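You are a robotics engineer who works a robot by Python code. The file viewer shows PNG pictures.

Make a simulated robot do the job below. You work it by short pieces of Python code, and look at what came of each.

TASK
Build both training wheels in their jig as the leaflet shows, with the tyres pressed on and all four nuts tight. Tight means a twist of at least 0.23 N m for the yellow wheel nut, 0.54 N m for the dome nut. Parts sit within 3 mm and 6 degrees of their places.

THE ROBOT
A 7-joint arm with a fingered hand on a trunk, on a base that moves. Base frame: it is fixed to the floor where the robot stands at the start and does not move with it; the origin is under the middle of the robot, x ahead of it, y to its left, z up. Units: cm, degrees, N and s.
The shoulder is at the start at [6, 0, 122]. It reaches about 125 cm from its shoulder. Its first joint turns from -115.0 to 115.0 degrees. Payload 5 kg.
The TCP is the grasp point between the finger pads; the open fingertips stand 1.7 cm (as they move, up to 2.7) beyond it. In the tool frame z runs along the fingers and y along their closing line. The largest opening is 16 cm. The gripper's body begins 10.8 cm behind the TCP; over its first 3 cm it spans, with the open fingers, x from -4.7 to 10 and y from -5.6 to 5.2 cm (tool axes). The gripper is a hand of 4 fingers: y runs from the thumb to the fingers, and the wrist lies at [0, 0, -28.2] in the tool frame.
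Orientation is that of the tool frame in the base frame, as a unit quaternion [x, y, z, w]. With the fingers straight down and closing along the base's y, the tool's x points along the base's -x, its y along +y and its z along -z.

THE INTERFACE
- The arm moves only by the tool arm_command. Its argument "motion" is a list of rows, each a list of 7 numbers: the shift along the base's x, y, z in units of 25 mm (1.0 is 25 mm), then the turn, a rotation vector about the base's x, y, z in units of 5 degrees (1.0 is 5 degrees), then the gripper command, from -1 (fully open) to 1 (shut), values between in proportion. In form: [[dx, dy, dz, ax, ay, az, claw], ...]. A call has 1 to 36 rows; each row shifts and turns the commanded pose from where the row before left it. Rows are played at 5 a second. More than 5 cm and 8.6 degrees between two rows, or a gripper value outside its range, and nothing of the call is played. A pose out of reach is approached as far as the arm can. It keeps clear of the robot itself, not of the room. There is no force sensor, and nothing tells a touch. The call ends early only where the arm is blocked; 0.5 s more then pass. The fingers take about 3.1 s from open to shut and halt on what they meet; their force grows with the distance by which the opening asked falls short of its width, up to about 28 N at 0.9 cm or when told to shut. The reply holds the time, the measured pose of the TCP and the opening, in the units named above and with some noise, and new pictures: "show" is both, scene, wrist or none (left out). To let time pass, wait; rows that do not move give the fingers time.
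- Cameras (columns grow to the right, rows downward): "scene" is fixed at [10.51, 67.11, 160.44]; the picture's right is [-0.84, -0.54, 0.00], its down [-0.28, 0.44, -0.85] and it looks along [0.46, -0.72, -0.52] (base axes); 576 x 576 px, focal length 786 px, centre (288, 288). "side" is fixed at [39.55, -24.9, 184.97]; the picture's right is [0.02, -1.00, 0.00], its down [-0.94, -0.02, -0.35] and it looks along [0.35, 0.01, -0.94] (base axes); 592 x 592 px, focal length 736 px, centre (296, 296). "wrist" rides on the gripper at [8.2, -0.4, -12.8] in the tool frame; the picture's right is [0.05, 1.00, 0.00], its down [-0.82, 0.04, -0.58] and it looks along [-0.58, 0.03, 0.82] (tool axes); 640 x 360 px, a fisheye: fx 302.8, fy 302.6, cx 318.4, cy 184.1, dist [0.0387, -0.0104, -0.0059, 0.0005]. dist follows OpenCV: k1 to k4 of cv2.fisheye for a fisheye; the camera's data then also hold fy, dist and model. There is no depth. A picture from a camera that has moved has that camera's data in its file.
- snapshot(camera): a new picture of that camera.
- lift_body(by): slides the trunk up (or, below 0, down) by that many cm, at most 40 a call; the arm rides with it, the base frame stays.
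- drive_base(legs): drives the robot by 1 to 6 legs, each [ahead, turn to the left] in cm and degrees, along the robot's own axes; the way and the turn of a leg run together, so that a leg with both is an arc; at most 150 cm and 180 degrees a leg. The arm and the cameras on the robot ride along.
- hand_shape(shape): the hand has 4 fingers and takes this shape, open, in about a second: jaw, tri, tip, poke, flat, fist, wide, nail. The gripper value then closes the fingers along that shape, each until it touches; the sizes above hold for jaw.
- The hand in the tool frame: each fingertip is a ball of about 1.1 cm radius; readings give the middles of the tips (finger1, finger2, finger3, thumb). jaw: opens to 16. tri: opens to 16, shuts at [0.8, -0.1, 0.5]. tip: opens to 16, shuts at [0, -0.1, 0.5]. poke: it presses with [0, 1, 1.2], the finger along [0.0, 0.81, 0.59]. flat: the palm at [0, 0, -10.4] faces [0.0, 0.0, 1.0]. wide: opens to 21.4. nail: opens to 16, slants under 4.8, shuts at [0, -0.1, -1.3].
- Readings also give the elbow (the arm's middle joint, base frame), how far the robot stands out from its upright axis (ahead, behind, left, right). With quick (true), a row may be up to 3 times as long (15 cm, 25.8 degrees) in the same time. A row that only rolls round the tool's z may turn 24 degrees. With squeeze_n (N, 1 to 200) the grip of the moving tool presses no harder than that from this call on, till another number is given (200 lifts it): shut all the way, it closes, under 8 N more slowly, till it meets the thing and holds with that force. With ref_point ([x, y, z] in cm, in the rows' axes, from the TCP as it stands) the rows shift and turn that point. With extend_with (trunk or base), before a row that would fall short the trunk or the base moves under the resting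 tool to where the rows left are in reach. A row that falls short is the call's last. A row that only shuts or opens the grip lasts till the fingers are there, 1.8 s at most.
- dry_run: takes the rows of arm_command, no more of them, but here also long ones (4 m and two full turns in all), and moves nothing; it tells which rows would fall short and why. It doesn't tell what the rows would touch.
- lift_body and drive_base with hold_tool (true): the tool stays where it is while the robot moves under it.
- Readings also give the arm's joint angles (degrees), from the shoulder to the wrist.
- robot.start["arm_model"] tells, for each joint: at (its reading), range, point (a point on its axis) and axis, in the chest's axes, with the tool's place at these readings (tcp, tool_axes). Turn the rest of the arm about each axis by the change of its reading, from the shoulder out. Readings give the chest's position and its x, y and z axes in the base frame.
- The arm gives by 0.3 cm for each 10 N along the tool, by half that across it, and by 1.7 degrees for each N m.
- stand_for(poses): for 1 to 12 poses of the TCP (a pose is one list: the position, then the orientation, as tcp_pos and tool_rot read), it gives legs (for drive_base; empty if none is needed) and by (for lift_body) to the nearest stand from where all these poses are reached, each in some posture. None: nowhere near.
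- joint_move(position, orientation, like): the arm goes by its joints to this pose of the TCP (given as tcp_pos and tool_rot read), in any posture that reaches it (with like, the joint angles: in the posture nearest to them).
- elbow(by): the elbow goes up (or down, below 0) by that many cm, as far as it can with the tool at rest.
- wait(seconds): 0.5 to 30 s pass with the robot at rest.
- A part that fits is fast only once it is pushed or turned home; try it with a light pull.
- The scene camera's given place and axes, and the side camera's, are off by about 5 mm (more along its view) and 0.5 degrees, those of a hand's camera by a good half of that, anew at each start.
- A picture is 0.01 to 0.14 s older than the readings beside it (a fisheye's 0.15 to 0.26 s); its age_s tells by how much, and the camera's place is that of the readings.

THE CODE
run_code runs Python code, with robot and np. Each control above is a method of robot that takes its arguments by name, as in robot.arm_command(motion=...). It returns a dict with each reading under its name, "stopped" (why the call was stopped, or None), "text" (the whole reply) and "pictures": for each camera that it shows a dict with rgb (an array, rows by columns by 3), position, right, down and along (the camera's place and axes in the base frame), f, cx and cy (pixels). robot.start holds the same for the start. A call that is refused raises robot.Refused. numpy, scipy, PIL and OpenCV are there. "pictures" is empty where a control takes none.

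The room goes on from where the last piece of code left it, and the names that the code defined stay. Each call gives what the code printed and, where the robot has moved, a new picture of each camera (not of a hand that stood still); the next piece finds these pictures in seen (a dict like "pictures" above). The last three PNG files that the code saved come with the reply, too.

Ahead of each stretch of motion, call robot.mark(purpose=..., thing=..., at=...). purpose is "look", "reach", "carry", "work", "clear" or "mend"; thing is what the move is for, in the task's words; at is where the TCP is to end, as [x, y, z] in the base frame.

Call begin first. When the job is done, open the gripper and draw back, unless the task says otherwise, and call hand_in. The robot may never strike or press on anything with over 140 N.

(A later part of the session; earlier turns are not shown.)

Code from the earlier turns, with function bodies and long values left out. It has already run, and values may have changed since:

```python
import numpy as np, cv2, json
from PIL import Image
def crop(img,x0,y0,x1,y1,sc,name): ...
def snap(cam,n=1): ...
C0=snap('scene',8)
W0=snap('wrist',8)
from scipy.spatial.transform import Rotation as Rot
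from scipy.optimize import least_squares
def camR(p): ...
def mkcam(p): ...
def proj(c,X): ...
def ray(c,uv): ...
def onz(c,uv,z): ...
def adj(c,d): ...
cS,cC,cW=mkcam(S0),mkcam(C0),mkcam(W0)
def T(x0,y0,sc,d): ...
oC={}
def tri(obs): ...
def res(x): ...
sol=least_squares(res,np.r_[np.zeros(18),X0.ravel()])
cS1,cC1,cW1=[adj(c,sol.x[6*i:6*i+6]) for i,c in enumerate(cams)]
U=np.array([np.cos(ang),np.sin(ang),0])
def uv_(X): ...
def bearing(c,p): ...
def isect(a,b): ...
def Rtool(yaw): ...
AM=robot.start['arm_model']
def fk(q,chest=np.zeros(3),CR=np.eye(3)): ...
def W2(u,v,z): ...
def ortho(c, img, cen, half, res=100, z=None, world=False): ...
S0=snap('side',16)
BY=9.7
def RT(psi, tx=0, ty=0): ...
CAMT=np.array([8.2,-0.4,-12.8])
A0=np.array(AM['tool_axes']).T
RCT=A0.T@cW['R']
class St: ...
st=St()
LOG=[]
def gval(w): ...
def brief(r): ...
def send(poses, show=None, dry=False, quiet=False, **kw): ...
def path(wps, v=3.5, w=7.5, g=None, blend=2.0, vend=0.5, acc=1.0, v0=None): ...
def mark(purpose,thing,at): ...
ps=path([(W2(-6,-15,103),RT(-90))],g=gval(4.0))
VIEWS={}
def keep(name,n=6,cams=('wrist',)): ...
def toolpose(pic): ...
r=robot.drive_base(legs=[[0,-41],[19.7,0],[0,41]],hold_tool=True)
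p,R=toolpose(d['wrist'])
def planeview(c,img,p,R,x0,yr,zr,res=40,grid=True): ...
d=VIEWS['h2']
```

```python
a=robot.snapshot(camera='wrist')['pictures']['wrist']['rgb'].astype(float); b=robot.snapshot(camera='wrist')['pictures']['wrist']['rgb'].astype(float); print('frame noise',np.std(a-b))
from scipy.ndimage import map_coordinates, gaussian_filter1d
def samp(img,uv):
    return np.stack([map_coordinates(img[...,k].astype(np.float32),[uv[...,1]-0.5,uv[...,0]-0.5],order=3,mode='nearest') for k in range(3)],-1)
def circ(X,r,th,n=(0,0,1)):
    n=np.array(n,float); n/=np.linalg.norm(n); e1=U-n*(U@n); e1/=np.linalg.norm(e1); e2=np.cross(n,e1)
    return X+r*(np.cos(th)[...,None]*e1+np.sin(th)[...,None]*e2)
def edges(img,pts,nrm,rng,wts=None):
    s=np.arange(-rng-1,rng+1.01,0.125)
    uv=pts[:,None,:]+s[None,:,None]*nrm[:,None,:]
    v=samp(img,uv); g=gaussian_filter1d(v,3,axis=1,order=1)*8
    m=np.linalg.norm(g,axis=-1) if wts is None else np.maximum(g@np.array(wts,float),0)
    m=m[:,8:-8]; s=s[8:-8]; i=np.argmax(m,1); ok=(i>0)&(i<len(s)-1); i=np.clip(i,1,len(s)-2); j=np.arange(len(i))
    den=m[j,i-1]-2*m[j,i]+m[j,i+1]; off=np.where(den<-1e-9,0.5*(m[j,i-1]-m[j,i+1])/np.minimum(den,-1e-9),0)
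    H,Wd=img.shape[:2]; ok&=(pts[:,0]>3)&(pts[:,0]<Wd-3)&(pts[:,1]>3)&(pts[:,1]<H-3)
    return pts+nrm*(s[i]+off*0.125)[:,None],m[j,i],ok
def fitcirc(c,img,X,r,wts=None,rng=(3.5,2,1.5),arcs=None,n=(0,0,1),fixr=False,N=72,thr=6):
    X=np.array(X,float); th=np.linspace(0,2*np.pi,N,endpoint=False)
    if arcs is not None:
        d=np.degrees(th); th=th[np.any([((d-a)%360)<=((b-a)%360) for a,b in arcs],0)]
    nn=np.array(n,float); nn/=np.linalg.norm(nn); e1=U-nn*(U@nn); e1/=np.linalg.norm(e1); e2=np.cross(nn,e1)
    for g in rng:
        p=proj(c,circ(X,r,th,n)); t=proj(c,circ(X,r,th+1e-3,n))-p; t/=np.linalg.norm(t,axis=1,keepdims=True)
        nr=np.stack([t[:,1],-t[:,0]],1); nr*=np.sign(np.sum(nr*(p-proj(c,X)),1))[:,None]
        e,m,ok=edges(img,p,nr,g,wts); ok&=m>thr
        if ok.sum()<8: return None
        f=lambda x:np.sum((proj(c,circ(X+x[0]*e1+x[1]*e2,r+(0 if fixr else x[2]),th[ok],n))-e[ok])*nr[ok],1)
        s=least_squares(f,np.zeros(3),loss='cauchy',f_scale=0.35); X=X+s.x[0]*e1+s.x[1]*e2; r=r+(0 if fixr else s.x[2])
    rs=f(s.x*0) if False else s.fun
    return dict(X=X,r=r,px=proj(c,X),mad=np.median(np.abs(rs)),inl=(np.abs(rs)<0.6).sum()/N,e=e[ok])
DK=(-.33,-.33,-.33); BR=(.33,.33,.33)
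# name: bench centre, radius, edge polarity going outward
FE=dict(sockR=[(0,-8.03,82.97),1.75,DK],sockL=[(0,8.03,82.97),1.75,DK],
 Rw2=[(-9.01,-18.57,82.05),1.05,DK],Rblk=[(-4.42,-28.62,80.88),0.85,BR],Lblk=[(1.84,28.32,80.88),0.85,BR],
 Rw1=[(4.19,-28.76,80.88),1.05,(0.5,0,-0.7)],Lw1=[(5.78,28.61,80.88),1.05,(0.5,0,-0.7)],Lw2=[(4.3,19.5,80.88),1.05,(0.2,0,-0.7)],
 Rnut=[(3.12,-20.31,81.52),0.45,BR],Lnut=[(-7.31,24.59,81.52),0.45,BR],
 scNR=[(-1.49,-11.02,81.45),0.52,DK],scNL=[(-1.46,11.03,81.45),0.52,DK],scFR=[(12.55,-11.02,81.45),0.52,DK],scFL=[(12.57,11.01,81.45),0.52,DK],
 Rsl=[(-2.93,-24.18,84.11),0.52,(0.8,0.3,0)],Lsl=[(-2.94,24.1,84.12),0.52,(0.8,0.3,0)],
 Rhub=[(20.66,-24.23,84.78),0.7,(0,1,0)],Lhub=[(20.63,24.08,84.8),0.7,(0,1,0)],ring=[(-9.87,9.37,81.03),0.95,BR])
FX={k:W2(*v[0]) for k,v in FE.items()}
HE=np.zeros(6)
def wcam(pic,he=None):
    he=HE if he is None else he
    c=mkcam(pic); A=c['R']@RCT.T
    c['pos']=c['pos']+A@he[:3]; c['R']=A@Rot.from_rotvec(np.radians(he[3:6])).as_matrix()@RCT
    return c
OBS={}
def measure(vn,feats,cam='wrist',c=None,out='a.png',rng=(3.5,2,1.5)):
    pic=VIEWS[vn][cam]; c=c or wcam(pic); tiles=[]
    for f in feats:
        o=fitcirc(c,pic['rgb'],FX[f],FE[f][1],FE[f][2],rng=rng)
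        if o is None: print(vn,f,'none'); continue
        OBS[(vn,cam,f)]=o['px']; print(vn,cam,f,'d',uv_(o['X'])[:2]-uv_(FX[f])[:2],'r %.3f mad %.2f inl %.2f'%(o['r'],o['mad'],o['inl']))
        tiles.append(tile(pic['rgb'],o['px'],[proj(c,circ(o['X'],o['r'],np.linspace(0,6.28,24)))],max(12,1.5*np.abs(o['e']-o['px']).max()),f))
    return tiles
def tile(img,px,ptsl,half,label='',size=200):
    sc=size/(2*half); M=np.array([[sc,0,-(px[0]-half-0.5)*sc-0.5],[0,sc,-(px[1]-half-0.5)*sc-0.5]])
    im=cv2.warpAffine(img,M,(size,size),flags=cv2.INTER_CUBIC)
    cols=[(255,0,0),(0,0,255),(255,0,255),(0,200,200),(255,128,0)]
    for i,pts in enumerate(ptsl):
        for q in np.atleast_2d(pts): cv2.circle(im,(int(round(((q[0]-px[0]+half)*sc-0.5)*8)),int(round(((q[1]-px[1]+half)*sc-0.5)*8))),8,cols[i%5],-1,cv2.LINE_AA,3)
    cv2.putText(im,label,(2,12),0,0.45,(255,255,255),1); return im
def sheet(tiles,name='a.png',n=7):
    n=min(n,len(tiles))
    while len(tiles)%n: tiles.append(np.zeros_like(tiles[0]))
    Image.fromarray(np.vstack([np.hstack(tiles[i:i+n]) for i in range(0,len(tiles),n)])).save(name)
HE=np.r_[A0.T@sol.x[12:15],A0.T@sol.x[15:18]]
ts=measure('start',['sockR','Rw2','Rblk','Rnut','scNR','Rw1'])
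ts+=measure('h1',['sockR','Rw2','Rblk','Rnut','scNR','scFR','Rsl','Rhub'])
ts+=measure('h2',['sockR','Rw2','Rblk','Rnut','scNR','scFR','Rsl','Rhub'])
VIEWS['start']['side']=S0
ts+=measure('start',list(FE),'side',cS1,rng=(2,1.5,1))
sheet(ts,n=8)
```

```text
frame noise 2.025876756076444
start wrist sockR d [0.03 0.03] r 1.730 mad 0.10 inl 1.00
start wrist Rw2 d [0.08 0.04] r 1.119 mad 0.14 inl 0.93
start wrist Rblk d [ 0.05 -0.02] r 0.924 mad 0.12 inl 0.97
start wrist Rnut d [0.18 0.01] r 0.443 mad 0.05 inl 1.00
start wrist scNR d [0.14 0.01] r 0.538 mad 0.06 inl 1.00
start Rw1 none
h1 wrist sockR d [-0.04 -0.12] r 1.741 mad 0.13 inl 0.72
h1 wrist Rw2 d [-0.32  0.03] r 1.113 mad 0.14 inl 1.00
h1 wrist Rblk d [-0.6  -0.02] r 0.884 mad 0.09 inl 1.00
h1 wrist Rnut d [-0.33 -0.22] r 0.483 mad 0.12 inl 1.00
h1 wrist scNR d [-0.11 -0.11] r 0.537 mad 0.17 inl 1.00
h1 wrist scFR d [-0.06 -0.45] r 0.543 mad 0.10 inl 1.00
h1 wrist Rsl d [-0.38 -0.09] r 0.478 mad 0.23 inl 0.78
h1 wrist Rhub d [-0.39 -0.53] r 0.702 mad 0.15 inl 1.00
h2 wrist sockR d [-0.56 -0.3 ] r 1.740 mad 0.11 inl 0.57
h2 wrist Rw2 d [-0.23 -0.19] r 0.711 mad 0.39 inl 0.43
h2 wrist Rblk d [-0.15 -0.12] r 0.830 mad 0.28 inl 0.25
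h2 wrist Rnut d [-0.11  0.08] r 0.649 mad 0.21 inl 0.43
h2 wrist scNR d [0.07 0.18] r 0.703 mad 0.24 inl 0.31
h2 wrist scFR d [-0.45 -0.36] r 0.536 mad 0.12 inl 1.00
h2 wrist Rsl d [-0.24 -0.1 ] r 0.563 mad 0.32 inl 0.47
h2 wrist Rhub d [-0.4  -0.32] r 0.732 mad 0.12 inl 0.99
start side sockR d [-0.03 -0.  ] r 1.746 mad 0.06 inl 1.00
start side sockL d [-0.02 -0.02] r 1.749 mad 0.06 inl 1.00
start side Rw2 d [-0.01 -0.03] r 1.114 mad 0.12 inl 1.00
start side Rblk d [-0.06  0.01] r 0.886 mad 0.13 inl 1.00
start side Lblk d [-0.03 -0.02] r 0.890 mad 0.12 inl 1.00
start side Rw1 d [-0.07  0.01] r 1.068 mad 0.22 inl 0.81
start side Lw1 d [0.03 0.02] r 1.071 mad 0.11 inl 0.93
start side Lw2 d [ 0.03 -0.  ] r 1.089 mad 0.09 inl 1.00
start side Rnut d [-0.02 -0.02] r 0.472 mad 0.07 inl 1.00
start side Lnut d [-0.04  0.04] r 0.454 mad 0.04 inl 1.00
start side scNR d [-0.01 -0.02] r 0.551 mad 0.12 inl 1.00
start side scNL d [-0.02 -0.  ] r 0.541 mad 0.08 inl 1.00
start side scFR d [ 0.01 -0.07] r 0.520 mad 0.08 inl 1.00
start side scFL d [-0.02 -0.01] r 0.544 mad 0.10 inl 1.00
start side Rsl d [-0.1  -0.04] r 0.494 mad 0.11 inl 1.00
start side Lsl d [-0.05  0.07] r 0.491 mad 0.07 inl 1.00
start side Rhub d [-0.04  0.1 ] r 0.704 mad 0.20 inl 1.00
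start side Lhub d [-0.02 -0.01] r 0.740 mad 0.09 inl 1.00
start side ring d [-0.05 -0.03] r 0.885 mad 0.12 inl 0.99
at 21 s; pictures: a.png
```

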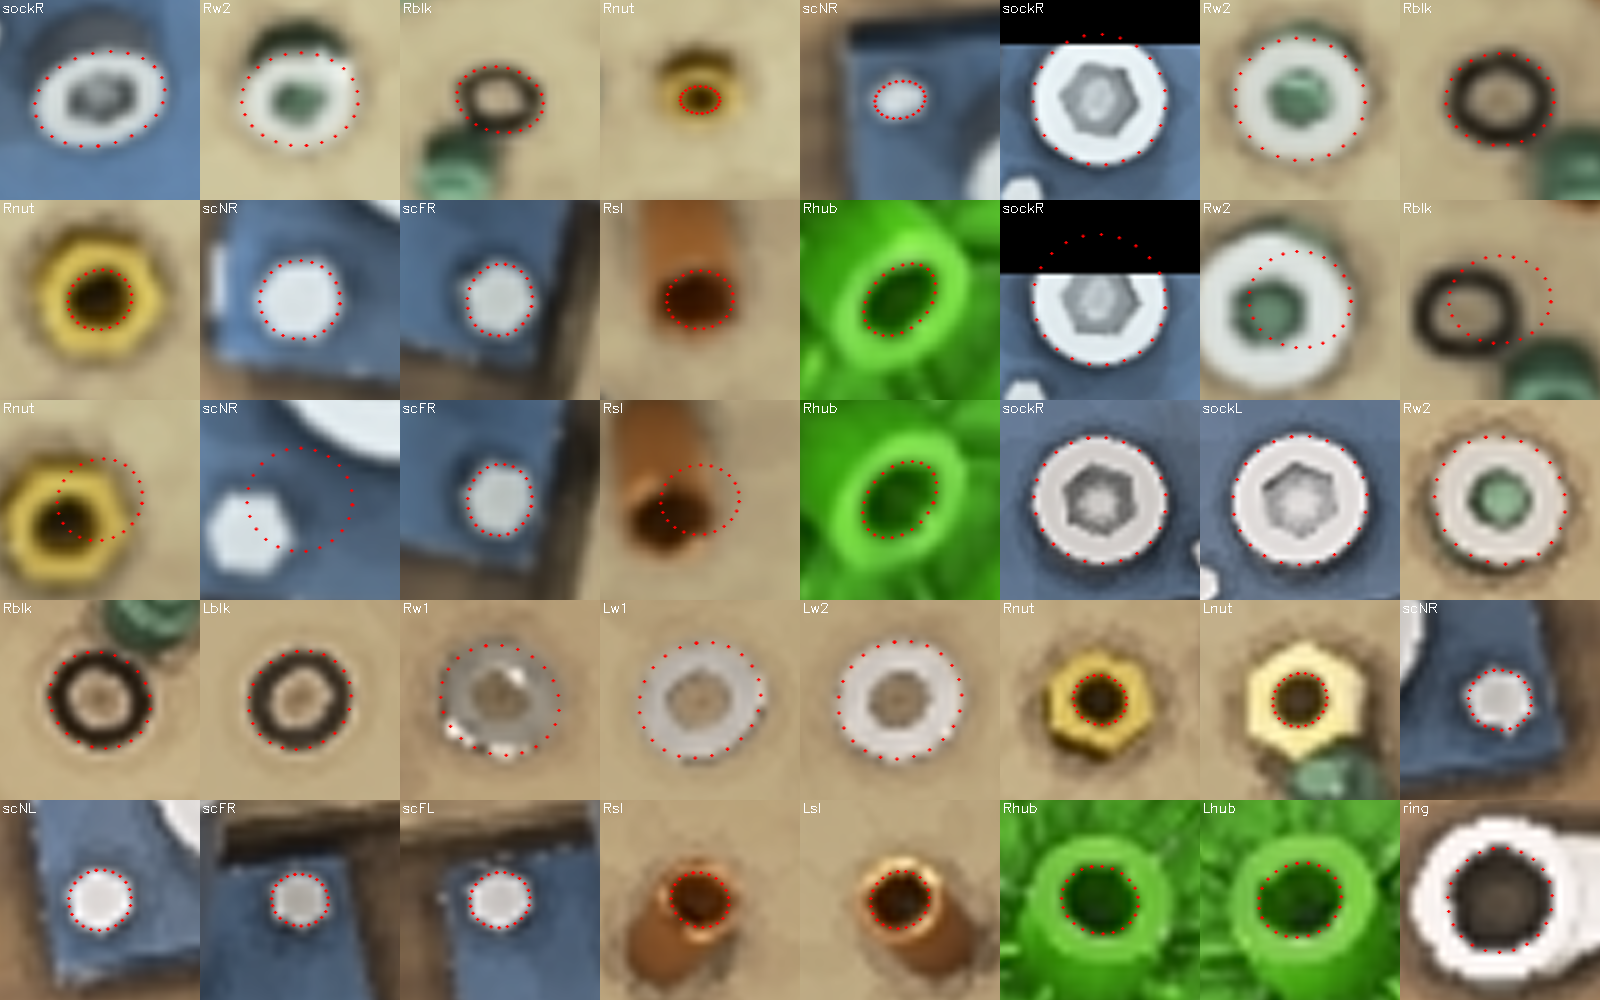

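```python
def coarse(c,img,X,r,wts,R=9,n=(0,0,1),arcs=None):
    th=np.linspace(0,2*np.pi,40,endpoint=False)
    if arcs is not None:
        d=np.degrees(th); th=th[np.any([((d-a)%360)<=((b-a)%360) for a,b in arcs],0)]
    p=proj(c,circ(X,r,th,n)); p0=proj(c,X); nr=p-p0; nr/=np.linalg.norm(nr,axis=1,keepdims=True)
    g=(img.astype(np.float32)@np.array(wts,np.float32)); g=cv2.GaussianBlur(g,(0,0),0.7)
    o=np.stack(np.meshgrid(np.arange(-R,R+.1,.5),np.arange(-R,R+.1,.5)),-1).reshape(-1,1,2)
    f=lambda q: map_coordinates(g,[q[...,1]-0.5,q[...,0]-0.5],order=1,mode='nearest')
    s=np.clip(f(p+o+nr*1.2)-f(p+o-nr*1.2),-30,45).sum(1); b=o[np.argmax(s),0]
    d=ray(c,p0+b); nn=np.array(n,float); return c['pos']+d*((X-c['pos'])@nn/(d@nn))
for f,r_ in dict(Rw2=1.1,Rw1=1.08,Lw1=1.08,Lw2=1.08,Rblk=.885,Lblk=.885,Rnut=.47,Lnut=.47,scNR=.54,scNL=.54,scFR=.54,scFL=.54,Rsl=.49,Lsl=.49,Rhub=.71,Lhub=.71,ring=.89).items(): FE[f][1]=r_
def measure(vn,feats,cam='wrist',c=None,R=9,quiet=False,arcs={}):
    pic=VIEWS[vn][cam]; c=c or wcam(pic); tiles=[]
    for f in feats:
        p0=proj(c,FX[f]); H,Wd=pic['rgb'].shape[:2]
        if not(2<p0[0]<Wd-2 and 2<p0[1]<H-2): continue
        X=coarse(c,pic['rgb'],FX[f],FE[f][1],FE[f][2],R,arcs=arcs.get(f))
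        o=fitcirc(c,pic['rgb'],X,FE[f][1],FE[f][2],rng=(2,1.5),arcs=arcs.get(f))
        good=o is not None and o['inl']>(0.55 if f not in arcs else 0.3) and o['mad']<0.3
        if o is None: continue
        if good: OBS[(vn,cam,f)]=o['px']
        else: OBS.pop((vn,cam,f),None)
        if not quiet: print(vn,f,'d',uv_(o['X'])[:2]-uv_(FX[f])[:2],'r %.3f mad %.2f inl %.2f'%(o['r'],o['mad'],o['inl']),'' if good else 'BAD')
        tiles.append(tile(pic['rgb'],o['px'],[proj(c,circ(o['X'],o['r'],np.linspace(0,6.28,24)))],max(12,1.5*np.abs(o['e']-o['px']).max()),f+('' if good else ' BAD'),size=160))
    return tiles
ts=measure('h2',['sockR','Rw2','Rblk','Rnut','scNR','scFR','Rsl','Rhub'])
for n_,px in oC.items():
    if n_ in FE: OBS[('start','scene',n_)]=np.array(px)
def BA(sp=0.03,sr=0.05,verbose=True,base=True):
    global HE,cS1,cC1,PV
    fs=sorted({k[2] for k in OBS}); vs=sorted({k[0] for k in OBS if k[1]=='wrist'})
    keys=list(OBS); fi={f:i for i,f in enumerate(fs)}; grp={}
    for k in keys: grp.setdefault(k[:2],[]).append(k[2])
    def unpack(x): return x[:6],x[6:12],x[12:18],x[18:21],x[21:21+6*len(vs)].reshape(-1,6),x[21+6*len(vs):].reshape(-1,3)
    def res(x,det=False):
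        he,ds,dc,db,dv,X=unpack(x); r=[];D={}
        for (vn,cam),fl in grp.items():
            if cam=='wrist':
                c=wcam(VIEWS[vn]['wrist'],he); c=adj(c,dv[vs.index(vn)]); s=0.3
                if vn in('start','h1'):
                    Rz=Rot.from_euler('z',db[2],degrees=True).as_matrix(); c['pos']=Rz@c['pos']+[db[0],db[1],0]; c['R']=Rz@c['R']
            elif cam=='side': c=adj(cS,ds); s=0.25
            else: c=adj(cC,dc); s=0.45
            e=proj(c,X[[fi[f] for f in fl]])-np.array([OBS[(vn,cam,f)] for f in fl]); r+=list(e.ravel()/s); D[(vn,cam)]=dict(zip(fl,e))
        r+=list(he[:3]/0.3)+list(he[3:]/0.3)+list(ds[:3]/0.5)+list(ds[3:]/0.5)+list(dc[:3]/0.5)+list(dc[3:]/0.5)+list(db/(0.5 if base else 1e-3))+list((dv[:,:3]/sp).ravel())+list((dv[:,3:]/sr).ravel())
        for a,b in [('Lw1','Lw2'),('Lw1','Rw1'),('Lblk','Rblk'),('sockL','sockR'),('Lsl','Rsl'),('Lnut','Rnut'),('scNL','scFL'),('scNL','scNR'),('scNR','scFR'),('Lhub','Rhub')]:
            if a in fi and b in fi: r.append((X[fi[a],2]-X[fi[b],2])/0.02)
        r+=list(((X-np.array([FX[f] for f in fs]))/5).ravel())
        return D if det else np.array(r)
    x0=np.r_[HE,np.zeros(15+6*len(vs)),np.array([FX[f] for f in fs]).ravel()]
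    s=least_squares(res,x0,loss='soft_l1',f_scale=1.5); he,ds,dc,db,dv,X=unpack(s.x)
    sd=np.sqrt(np.diag(np.linalg.inv(s.jac.T@s.jac))); 
    HE=he.copy(); cS1=adj(cS,ds); cC1=adj(cC,dc); PV=dict(zip(vs,dv))
    for f,x in zip(fs,X): FX[f]=x.copy()
    print('cost %.1f n %d'%(s.cost,len(keys)),'HE',he,'sd',sd[:6],'base',db)
    if verbose:
        D=res(s.x,True)
        for kk,e in D.items(): print(kk,'rms %.2f'%np.sqrt(np.mean(np.square(list(e.values())))),PV.get(kk[0]) if kk[1]=='wrist' else '',[(f,v) for f,v in e.items() if np.abs(v).max()>0.8])
        for f,x,e in zip(fs,X,unpack(sd)[5]): print(f,uv_(x),e)
BA(0.1,0.2)
```

```text
h2 sockR d [-0.56 -0.3 ] r 1.740 mad 0.11 inl 0.57 
h2 Rw2 d [-0.66 -0.38] r 1.129 mad 0.12 inl 1.00 
h2 Rblk d [-0.68 -0.41] r 0.896 mad 0.08 inl 1.00 
h2 Rnut d [-0.57 -0.39] r 0.493 mad 0.10 inl 1.00 
h2 scNR d [-0.57 -0.34] r 0.537 mad 0.12 inl 1.00 
h2 scFR d [-0.45 -0.36] r 0.536 mad 0.11 inl 1.00 
h2 Rsl d [-0.61 -0.46] r 0.531 mad 0.29 inl 0.86 
h2 Rhub d [-0.4  -0.32] r 0.732 mad 0.12 inl 0.99 
cost 16.0 n 56 HE [ 0.06 -0.07 -0.06 -0.21 -0.09 -0.07] sd [0.19 0.18 0.26 0.21 0.22 0.22] base [-0.61 -0.58  0.27]
('start', 'wrist') rms 0.11 [ 0.01 -0.01  0.    0.08  0.   -0.17] []
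('h1', 'wrist') rms 0.14 [-0.03 -0.01  0.07 -0.11 -0.01  0.84] []
('h2', 'wrist') rms 0.07 [ 0.03  0.02 -0.06  0.07 -0.   -0.11] []
('start', 'side') rms 0.07  []
('start', 'scene') rms 0.20  [('sockR', array([0.27, 0.83]))]
Lblk [ 1.41 28.1  81.06] [0.27 0.25 0.33]
Lhub [20.11 23.78 85.09] [0.29 0.28 0.37]
Lnut [-7.76 24.46 81.74] [0.25 0.23 0.33]
Lsl [-3.39 23.97 84.27] [0.25 0.23 0.33]
Lw1 [ 5.4  28.4  81.05] [0.28 0.26 0.34]
Lw2 [ 3.88 19.29 81.05] [0.26 0.23 0.34]
Rblk [ -5.08 -28.74  81.06] [0.23 0.22 0.33]
Rhub [ 19.92 -24.29  85.09] [0.29 0.25 0.37]
Rnut [  2.52 -20.48  81.74] [0.23 0.22 0.33]
Rsl [ -3.54 -24.37  84.27] [0.22 0.22 0.33]
Rw1 [  3.52 -28.9   81.05] [0.25 0.24 0.34]
Rw2 [ -9.58 -18.73  82.23] [0.21 0.2  0.32]
ring [-10.36   9.18  81.17] [0.23 0.21 0.34]
scFL [12.08 10.77 81.61] [0.26 0.24 0.33]
scFR [ 12.02 -11.29  81.61] [0.25 0.23 0.33]
scNL [-1.93 10.84 81.61] [0.23 0.21 0.33]
scNR [ -2.03 -11.22  81.61] [0.22 0.2  0.33]
sockL [-0.47  7.82 83.09] [0.23 0.21 0.33]
sockR [-0.53 -8.22 83.09] [0.22 0.2  0.33]
at 21 s; pictures: none, as the robot has not moved
```

```python
for k_ in [k for k in OBS if k[0]=='h1']: del OBS[k_]
BA(0.04,0.08,verbose=False,base=False)
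off=np.mean([uv_(FX[f])-np.array(FE[f][0]) for f in ('Rnut','Rsl','Rblk','sockR')],0); print(off)
def hold(ps,n=2): return ps+[ps[-1]]*n
bR=np.array([2.95,-24.11,0])+off*[1,1,0]
ps=hold(path([(W2(bR[0],bR[1],91.5),RT(-45))],g=gval(2.8)))
print(send(ps,dry=True)); r=send(ps,show='wrist')
d=keep('b1'); p,R=toolpose(d['wrist']); print(p-st.p,(R*st.R.inv()).as_rotvec(degrees=True))
print('reply vs later picture',np.std(r['pictures']['wrist']['rgb'].astype(float)-d['wrist']['rgb']))
ts=measure('b1',['sockR','Rw2','Rblk','Rnut','scNR','scFR','Rsl','Rhub','Rw1']); sheet(ts,'b.png',9)
crop(d['wrist']['rgb'],160,0,480,240,4,'a.png')
```

```text
cost 7.0 n 48 HE [ 0.28 -0.03 -0.08 -0.16 -0.01 -0.01] sd [0.17 0.15 0.26 0.19 0.2  0.2 ] base [-0. -0. -0.]
[-0.62  0.09  0.34]
every row is in reach
fingertips at the last pose, as now bent (base frame): [[82.7, -35.5, 92.9], [79.7, -45.0, 90.7], [87.6, -39.0, 92.9], [76.1, -50.2, 91.0]]
t 22.9 stop None bench [  2.63 -23.87  91.33] err [ 0.27  0.2  -0.17] rerr [ 0.11 -0.03  0.13] w 2.84 q [41.6, 44.3, 15.3, 102.8, -18.6, 35.3, -70.8]
[ 0.16  0.05 -0.07] [-0.16 -0.08  0.07]
reply vs later picture 2.1944765048532666
b1 Rblk d [0.14 0.13] r 0.900 mad 0.15 inl 0.94 
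b1 Rnut d [0.12 0.12] r 0.490 mad 0.05 inl 1.00 
b1 scFR d [0.07 0.1 ] r 0.521 mad 0.16 inl 0.97 
b1 Rsl d [0.12 0.17] r 0.516 mad 0.19 inl 0.93 
b1 Rhub d [-1.64 -0.21] r 0.704 mad 0.36 inl 0.33 BAD
b1 Rw1 d [0.2  0.09] r 1.083 mad 0.13 inl 0.57
at 23 s; pictures: scene, wrist, side, b.png, a.png
```

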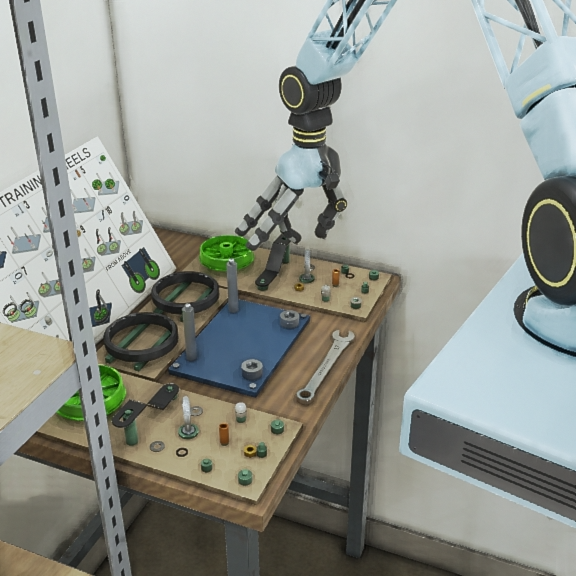

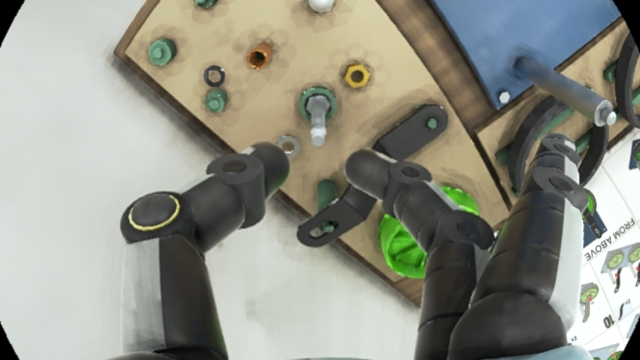

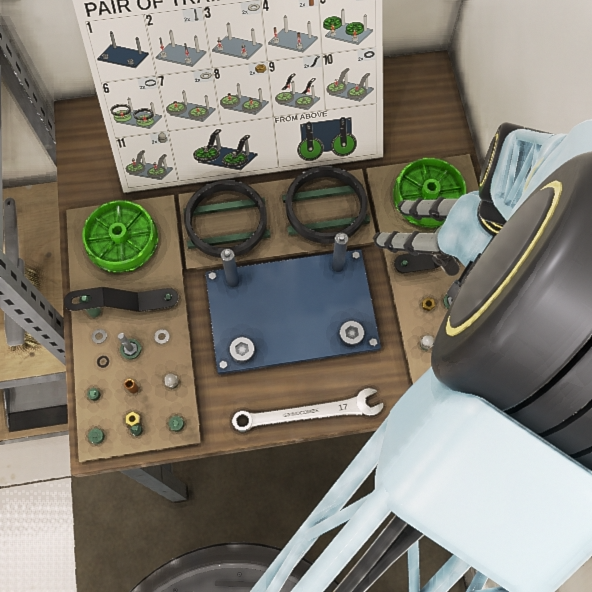

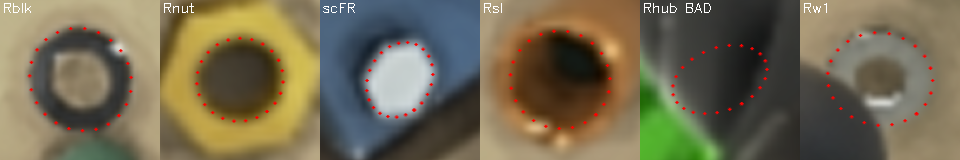

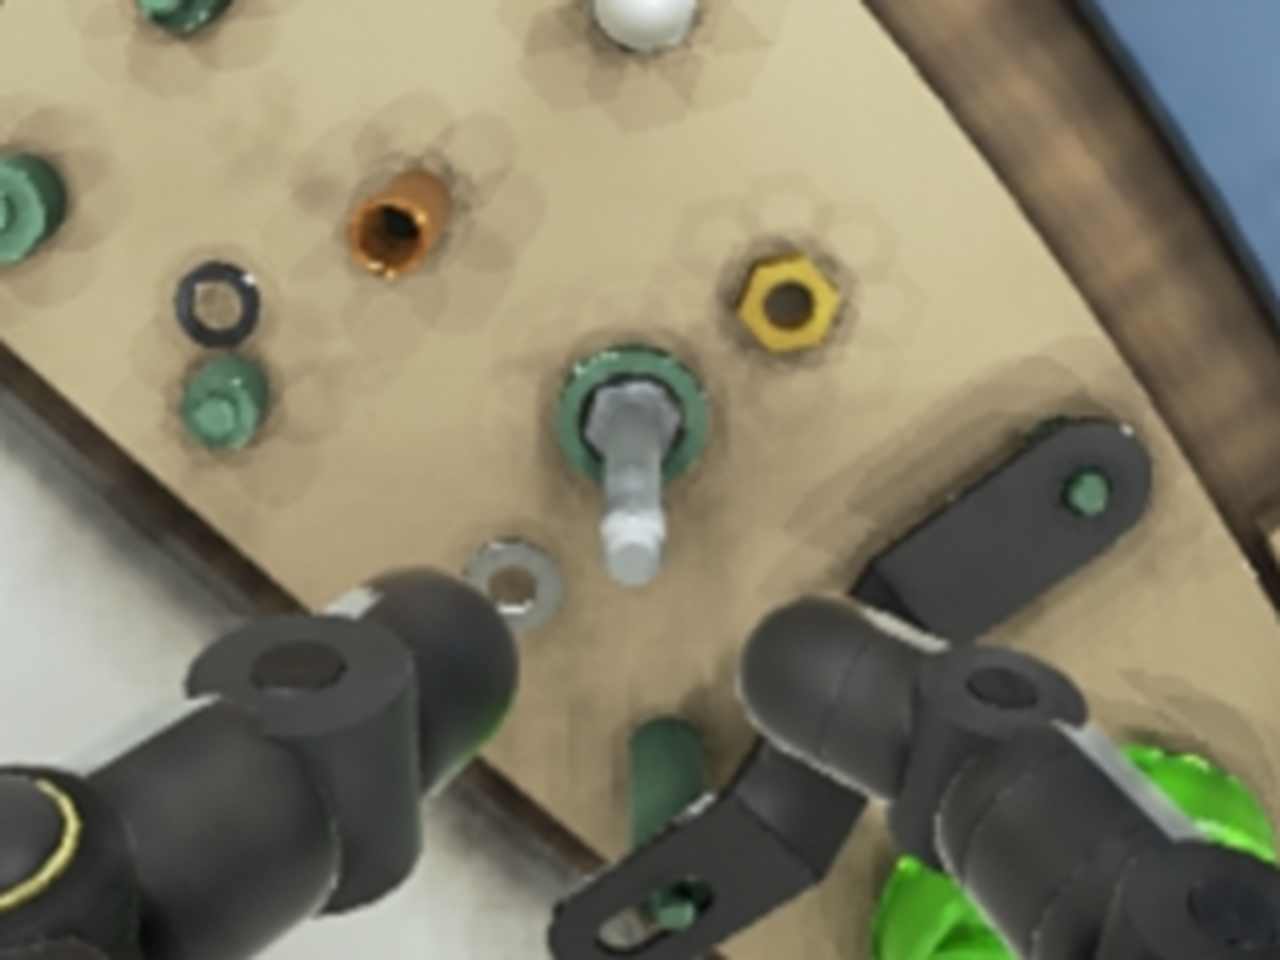

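```python
def brief(r):
    pic=r['pictures'].get('wrist')
    if pic is not None: p,R=toolpose(pic)
    else: p=np.array(r['tcp_pos'])-[0.18,0.08,-0.08]; R=Rot.from_quat(r['tool_rot'])
    e=(R*st.R.inv()).as_rotvec(degrees=True)
    print('t',r['t'],'stop',r['stopped'],'bench',uv_(p),'err',p-st.p,'rerr',e,'w',r['width'],'q',r['joint angles'],'elbow',uv_(r['elbow']))
brief(st.last)
BA(0.04,0.08,verbose=True,base=False)
def fitmodel(views,model,x0,rng=(3,2,1.5),prior=None,thr=5,fs=0.35):
    # views: list of (cam,img); model(x,cam)-> list of (pts3d, tangents3d, ref3d(inside point), wts)
    x=np.array(x0,float); x00=x.copy()
    for g in rng:
        data=[]
        for c,img in views:
            dd=[]
            for (P_,Tn,ref,wts) in model(x,c):
                p=proj(c,P_); t=proj(c,P_+1e-3*Tn)-p; t/=np.linalg.norm(t,axis=1,keepdims=True)
                nr=np.stack([t[:,1],-t[:,0]],1); nr*=np.sign(np.sum(nr*(p-proj(c,ref)),1))[:,None]
                e,m,ok=edges(img,p,nr,g,wts); ok&=m>thr; dd.append((e,nr,ok))
            data.append(dd)
        def f(x):
            r=[]
            for (c,img),dd in zip(views,data):
                for (P_,_,_,_),(e,nr,ok) in zip(model(x,c),dd): r.append(np.sum((proj(c,P_[ok])-e[ok])*nr[ok],1))
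            if prior is not None: r.append((x-x00)/np.array(prior)*0.3)
            return np.concatenate(r)
        s=least_squares(f,x,loss='cauchy',f_scale=fs); x=s.x
    n=len(s.fun)-(len(x) if prior is not None else 0)
    sd=np.sqrt(np.diag(np.linalg.pinv(s.jac.T@s.jac)))*0.4
    print('fit n',n,'mad %.2f'%np.median(np.abs(s.fun[:n])),'inl %.2f'%np.mean(np.abs(s.fun[:n])<0.6),'x',np.round(x,3).tolist(),'sd',np.round(sd,3).tolist())
    return x
def frame(n):
    n=np.array(n,float); n=n/np.linalg.norm(n); e1=U-n*(U@n); e1/=np.linalg.norm(e1); return e1,np.cross(n,e1),n
def m_circ(X,r,wts,a0=0,a1=360,n=(0,0,1),N=None):
    N=N or max(8,int((a1-a0)/6)); th=np.radians(np.linspace(a0,a1,N,endpoint=False)); P_=circ(X,r,th,n)
    return (P_,(circ(X,r,th+1e-3,n)-P_)*1e3,np.tile(X,(N,1)),wts)
def m_hex(X,af,a,wts,sides=range(6),n=(0,0,1),N=6):
    # a: angle of a corner from +u
    R_=af/np.sqrt(3); P_=[];Tn=[]
    for i in sides:
        c0,c1=circ(X,R_,np.radians(np.array([a+60*i,a+60*i+60])),n)
        for f in np.linspace(0.2,0.8,N): P_.append(c0+(c1-c0)*f); Tn.append(c1-c0)
    return (np.array(P_),np.array(Tn),np.tile(X,(len(P_),1)),wts)
def m_cyl(c,X,n,r,h0,h1,wts,N=15,sides=(1,-1)):
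    n=np.array(n,float); n=n/np.linalg.norm(n); A=X+np.linspace(h0,h1,N)[:,None]*n
    d=X-c['pos']; d=d-n*(d@n); D=np.linalg.norm(d); d/=D; s=np.cross(n,d)
    P_=np.vstack([A+r*(sg*s*np.sqrt(1-(r/D)**2)-d*r/D) for sg in sides])
    return (P_,np.tile(n,(len(P_),1)),np.vstack([A]*len(sides)),wts)
def showm(views,model,x,half=None,size=500,label=''):
    ts=[]
    for c,img in views:
        pts=[proj(c,m[0]) for m in model(x,c)]; al=np.vstack(pts); cen=(al.min(0)+al.max(0))/2
        ts.append(tile(img,cen,pts,half or 0.65*(al.max(0)-al.min(0)).max()+3,label,size))
    return ts
def wv(vn): return (wcam(VIEWS[vn]['wrist']),VIEWS[vn]['wrist']['rgb'])
def azim(c,X): d=uv_(c['pos'])-uv_(X); return np.degrees(np.arctan2(d[1],d[0]))
GY=(0.55,0,-0.7)  # grey -> tan
def bolt_tray(x,c):
    B=W2(x[0],x[1],x[2]); az=azim(c,B)
    sides=[i for i in range(6) if abs((30+60*i-az+180)%360-180)<110]
    return [m_hex(B,x[4],x[3],DK,sides), m_cyl(c,B,(0,0,1),0.48,3.0,5.0,GY), m_circ(B+[0,0,x[5]],x[6],GY,az+100,az+260)]
vs=[wv('b1'),(cS1,S0['rgb']),(cC1,C0['rgb'])]
x=fitmodel(vs[:2],bolt_tray,[2.45,-23.9,81.8,0,1.7,5.9,0.42],rng=(4,2,1.5),prior=[1,1,.3,20,.1,.5,.1])
sheet(showm(vs,bolt_tray,x),'a.png')
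```

```text
t 22.9 stop None bench [  2.5  -24.    91.43] err [ 0.16  0.05 -0.07] rerr [-0.16 -0.08  0.07] w 2.84 q [41.6, 44.3, 15.3, 102.8, -18.6, 35.3, -70.8] elbow [-23.87  -9.47 155.19]
cost 10.0 n 53 HE [ 0.32 -0.17 -0.09 -0.3   0.06 -0.18] sd [0.12 0.12 0.26 0.18 0.15 0.16] base [0. 0. 0.]
('start', 'wrist') rms 0.11 [ 0.    0.    0.01  0.02 -0.04  0.02] []
('h2', 'wrist') rms 0.10 [ 0.01  0.01 -0.02  0.03 -0.01  0.02] []
('start', 'side') rms 0.07  []
('start', 'scene') rms 0.20  []
('b1', 'wrist') rms 0.09 [-0.01 -0.02  0.01 -0.    0.02 -0.02] []
Lblk [ 1.2  28.39 81.16] [0.18 0.16 0.29]
Lhub [19.88 24.16 85.21] [0.2  0.18 0.34]
Lnut [-7.94 24.71 81.85] [0.17 0.15 0.29]
Lsl [-3.59 24.25 84.43] [0.17 0.15 0.29]
Lw1 [ 5.17 28.71 81.18] [0.18 0.16 0.3 ]
Lw2 [ 3.7  19.6  81.18] [0.16 0.14 0.3 ]
Rblk [ -5.04 -28.38  81.16] [0.08 0.09 0.29]
Rhub [ 19.91 -23.83  85.21] [0.16 0.12 0.34]
Rnut [  2.51 -20.11  81.85] [0.09 0.09 0.29]
Rsl [ -3.57 -23.98  84.43] [0.08 0.09 0.29]
Rw1 [  3.58 -28.52  81.18] [0.1 0.1 0.3]
Rw2 [ -9.58 -18.39  82.38] [0.09 0.08 0.29]
ring [-10.47   9.46  81.3 ] [0.13 0.11 0.3 ]
scFL [11.93 11.14 81.72] [0.15 0.13 0.3 ]
scFR [ 11.95 -10.89  81.72] [0.11 0.1  0.29]
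scNL [-2.06 11.15 81.73] [0.13 0.12 0.29]
scNR [ -2.07 -10.88  81.72] [0.09 0.09 0.29]
sockL [-0.6   8.14 83.21] [0.13 0.11 0.3 ]
sockR [-0.59 -7.88 83.22] [0.1  0.09 0.3 ]
fit n 160 mad 0.16 inl 0.97 x [2.452, -23.976, 81.61, -0.267, 1.711, 5.936, 0.431] sd [0.059, 0.052, 0.202, 2.21, 0.022, 0.075, 0.018]
at 23 s; pictures: a.png
```

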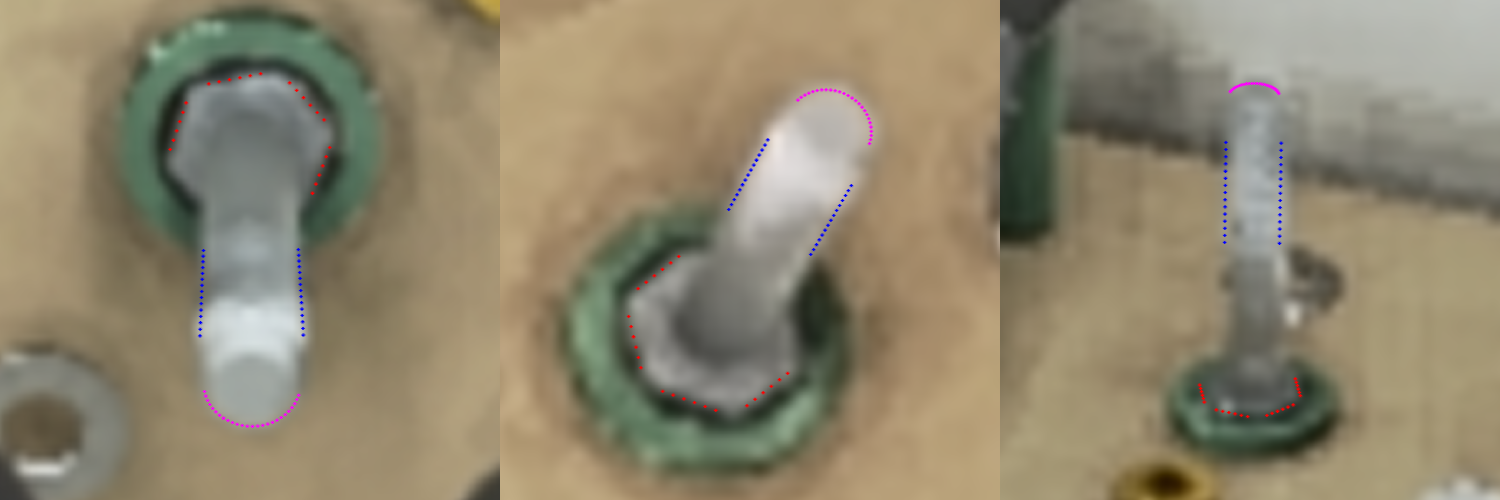

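```python
def sph_pts(c,X,r,th=np.linspace(0,2*np.pi,48,endpoint=False)):
    d=X-c['pos']; D=np.linalg.norm(d); d=d/D; e1=c['R'][:,0]-d*(c['R'][:,0]@d); e1/=np.linalg.norm(e1); e2=np.cross(d,e1)
    return X-d*r*r/D+r*np.sqrt(1-(r/D)**2)*(np.cos(th)[:,None]*e1+np.sin(th)[:,None]*e2)
ts=[]
for vn in ('h2','b1'):
    c,img=wv(vn); p,R=toolpose(VIEWS[vn]['wrist']); ft=np.array(VIEWS[vn]['r']['fingertips']); print(ft)
    for i in (3,1):
        X=p+R.apply(ft[i]); ts.append(tile(img,proj(c,X),[proj(c,sph_pts(c,X,1.1))],45,vn,400))
sheet(ts,'a.png')
```

```text
[[ 2.98 12.5  -1.46]
 [-0.05  3.02  0.62]
 [-3.02 12.46 -1.53]
 [ 0.01 -3.31  0.46]]
[[ 2.96 12.19 -1.3 ]
 [ 0.02  2.36  0.65]
 [-3.01 12.18 -1.33]
 [-0.03 -2.66  0.36]]
at 23 s; pictures: a.png
```

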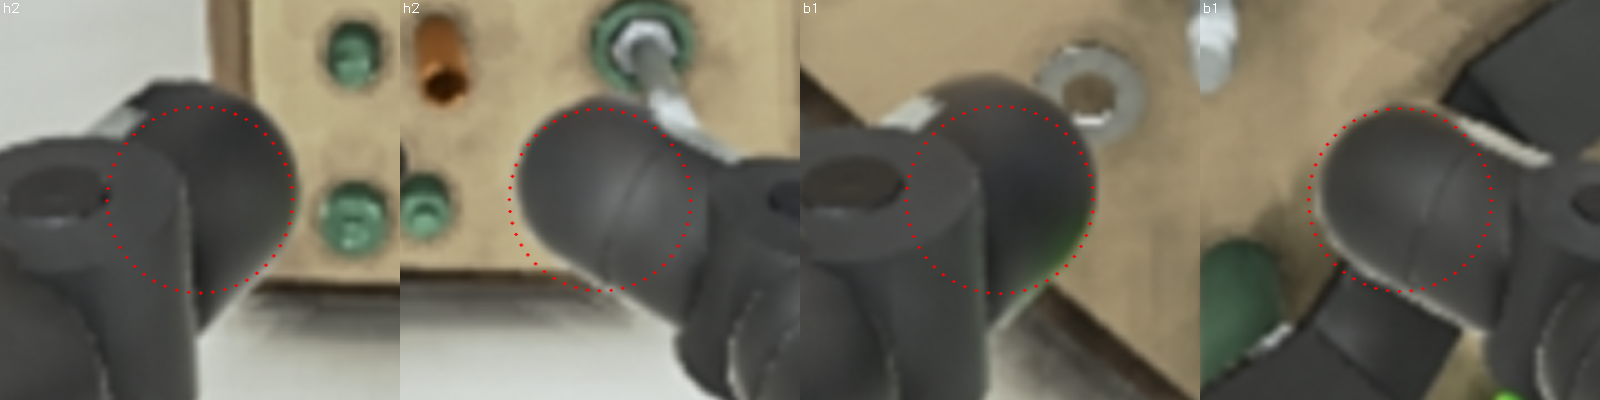

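```python
boltR=x.copy()
def tgt(X,R,off): return np.array(X)-R.apply(off)
R=RT(-45); p=tgt(W2(boltR[0],boltR[1],85.5),R,[0,-0.07,0.5])
r=send(hold(path([(p,R)],v=2.0,acc=0.7,vend=0.3),1),show='wrist')
pm,Rm=toolpose(r['pictures']['wrist']); print('bolt in tool',Rm.inv().apply(W2(boltR[0],boltR[1],85.5)-pm))
d=keep('b2')
crop(d['wrist']['rgb'],220,60,420,260,4,'a.png')
```

```text
t 24.2 stop None bench [  2.58 -23.96  86.18] err [ 0.08 -0.02  0.18] rerr [-0.04  0.01 -0.01] w 2.84 q [40.2, 49.2, 13.6, 101.8, -19.9, 31.5, -69.7] elbow [-21.43 -11.09 151.54]
bolt in tool [ 0.08 -0.1   0.68]
at 24 s; pictures: scene, wrist, side, a.png
```

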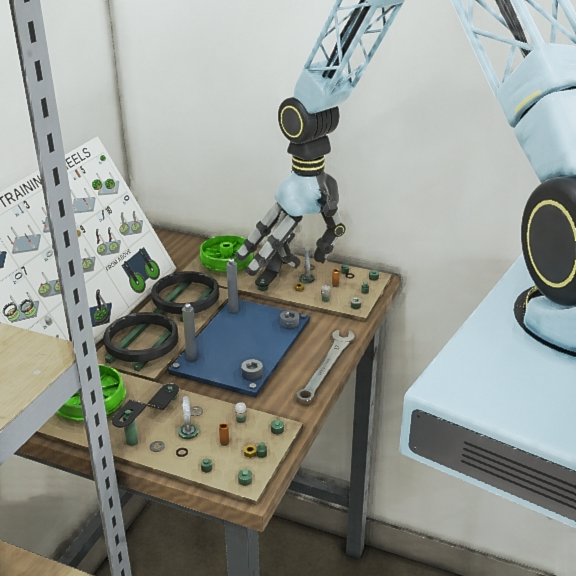

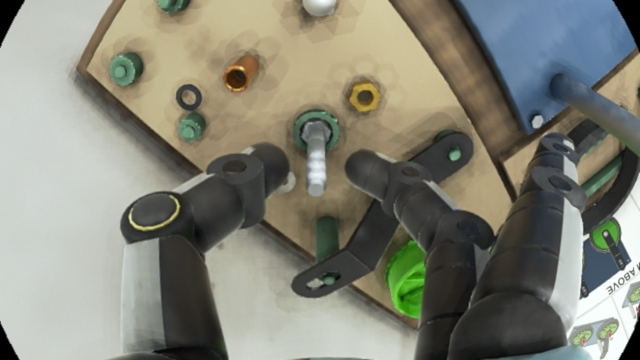

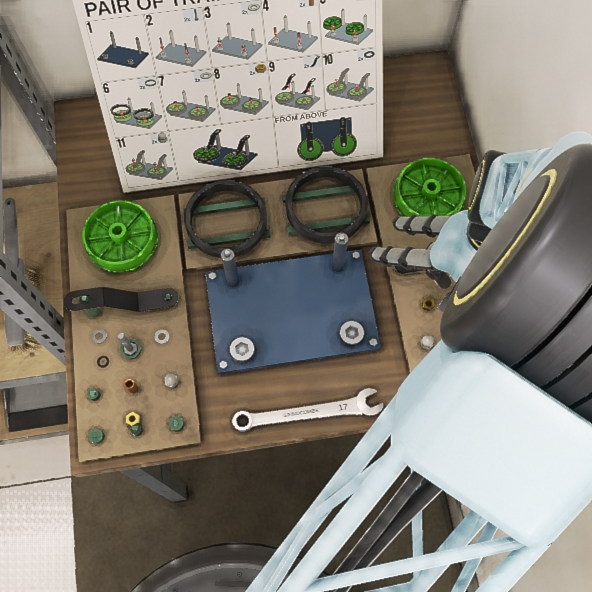

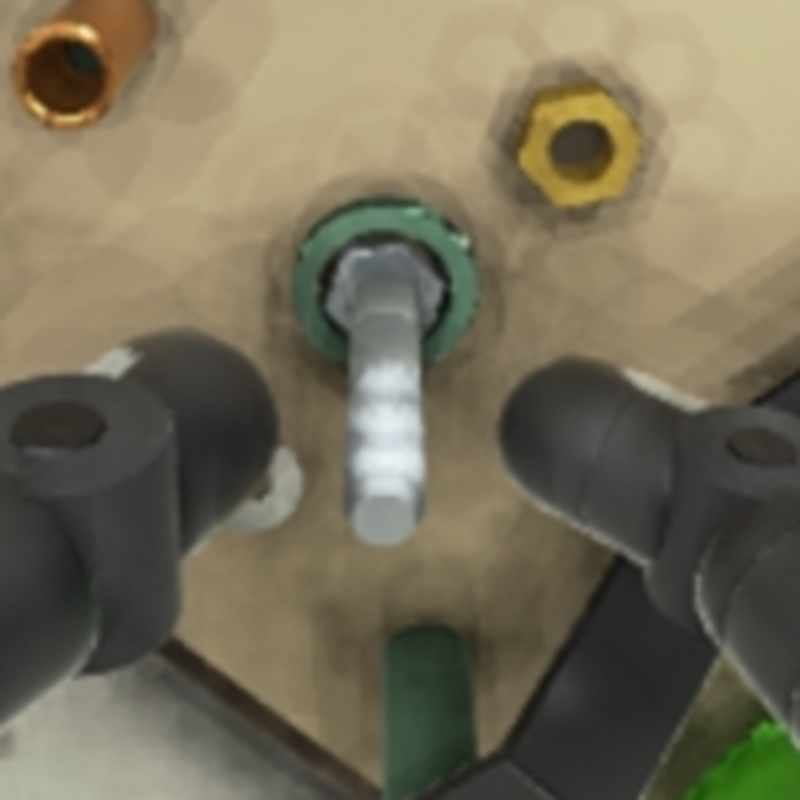

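```python
ts=measure('b2',['Rblk','Rnut','scFR','Rsl'])
def grip(g,n=1,**kw): return send([(st.p,st.R,g)]*n,show='wrist',**kw)
r=grip(1.0,2,squeeze_n=10); print(r['fingertips'])
d=keep('b3')
crop(d['wrist']['rgb'],220,60,420,260,4,'a.png')
```

```text
b2 Rblk d [-0.02  0.05] r 0.913 mad 0.16 inl 0.96 
b2 Rnut d [-0.06  0.01] r 0.503 mad 0.12 inl 1.00 
b2 scFR d [-0.09 -0.02] r 0.522 mad 0.12 inl 1.00 
b2 Rsl d [-0.06  0.06] r 0.516 mad 0.15 inl 1.00 
t 25.9 stop None bench [  2.59 -23.97  86.16] err [ 0.09 -0.03  0.16] rerr [-0.05 -0.04  0.01] w 0.66 q [40.2, 49.2, 13.6, 101.9, -19.9, 31.4, -69.7] elbow [-21.44 -10.86 151.64]
[[3.03, 11.29, -0.5], [0.0, 1.1, 0.54], [-3.02, 11.26, -0.47], [0.04, -1.64, 0.43]]
at 26 s; pictures: scene, wrist, side, a.png
```

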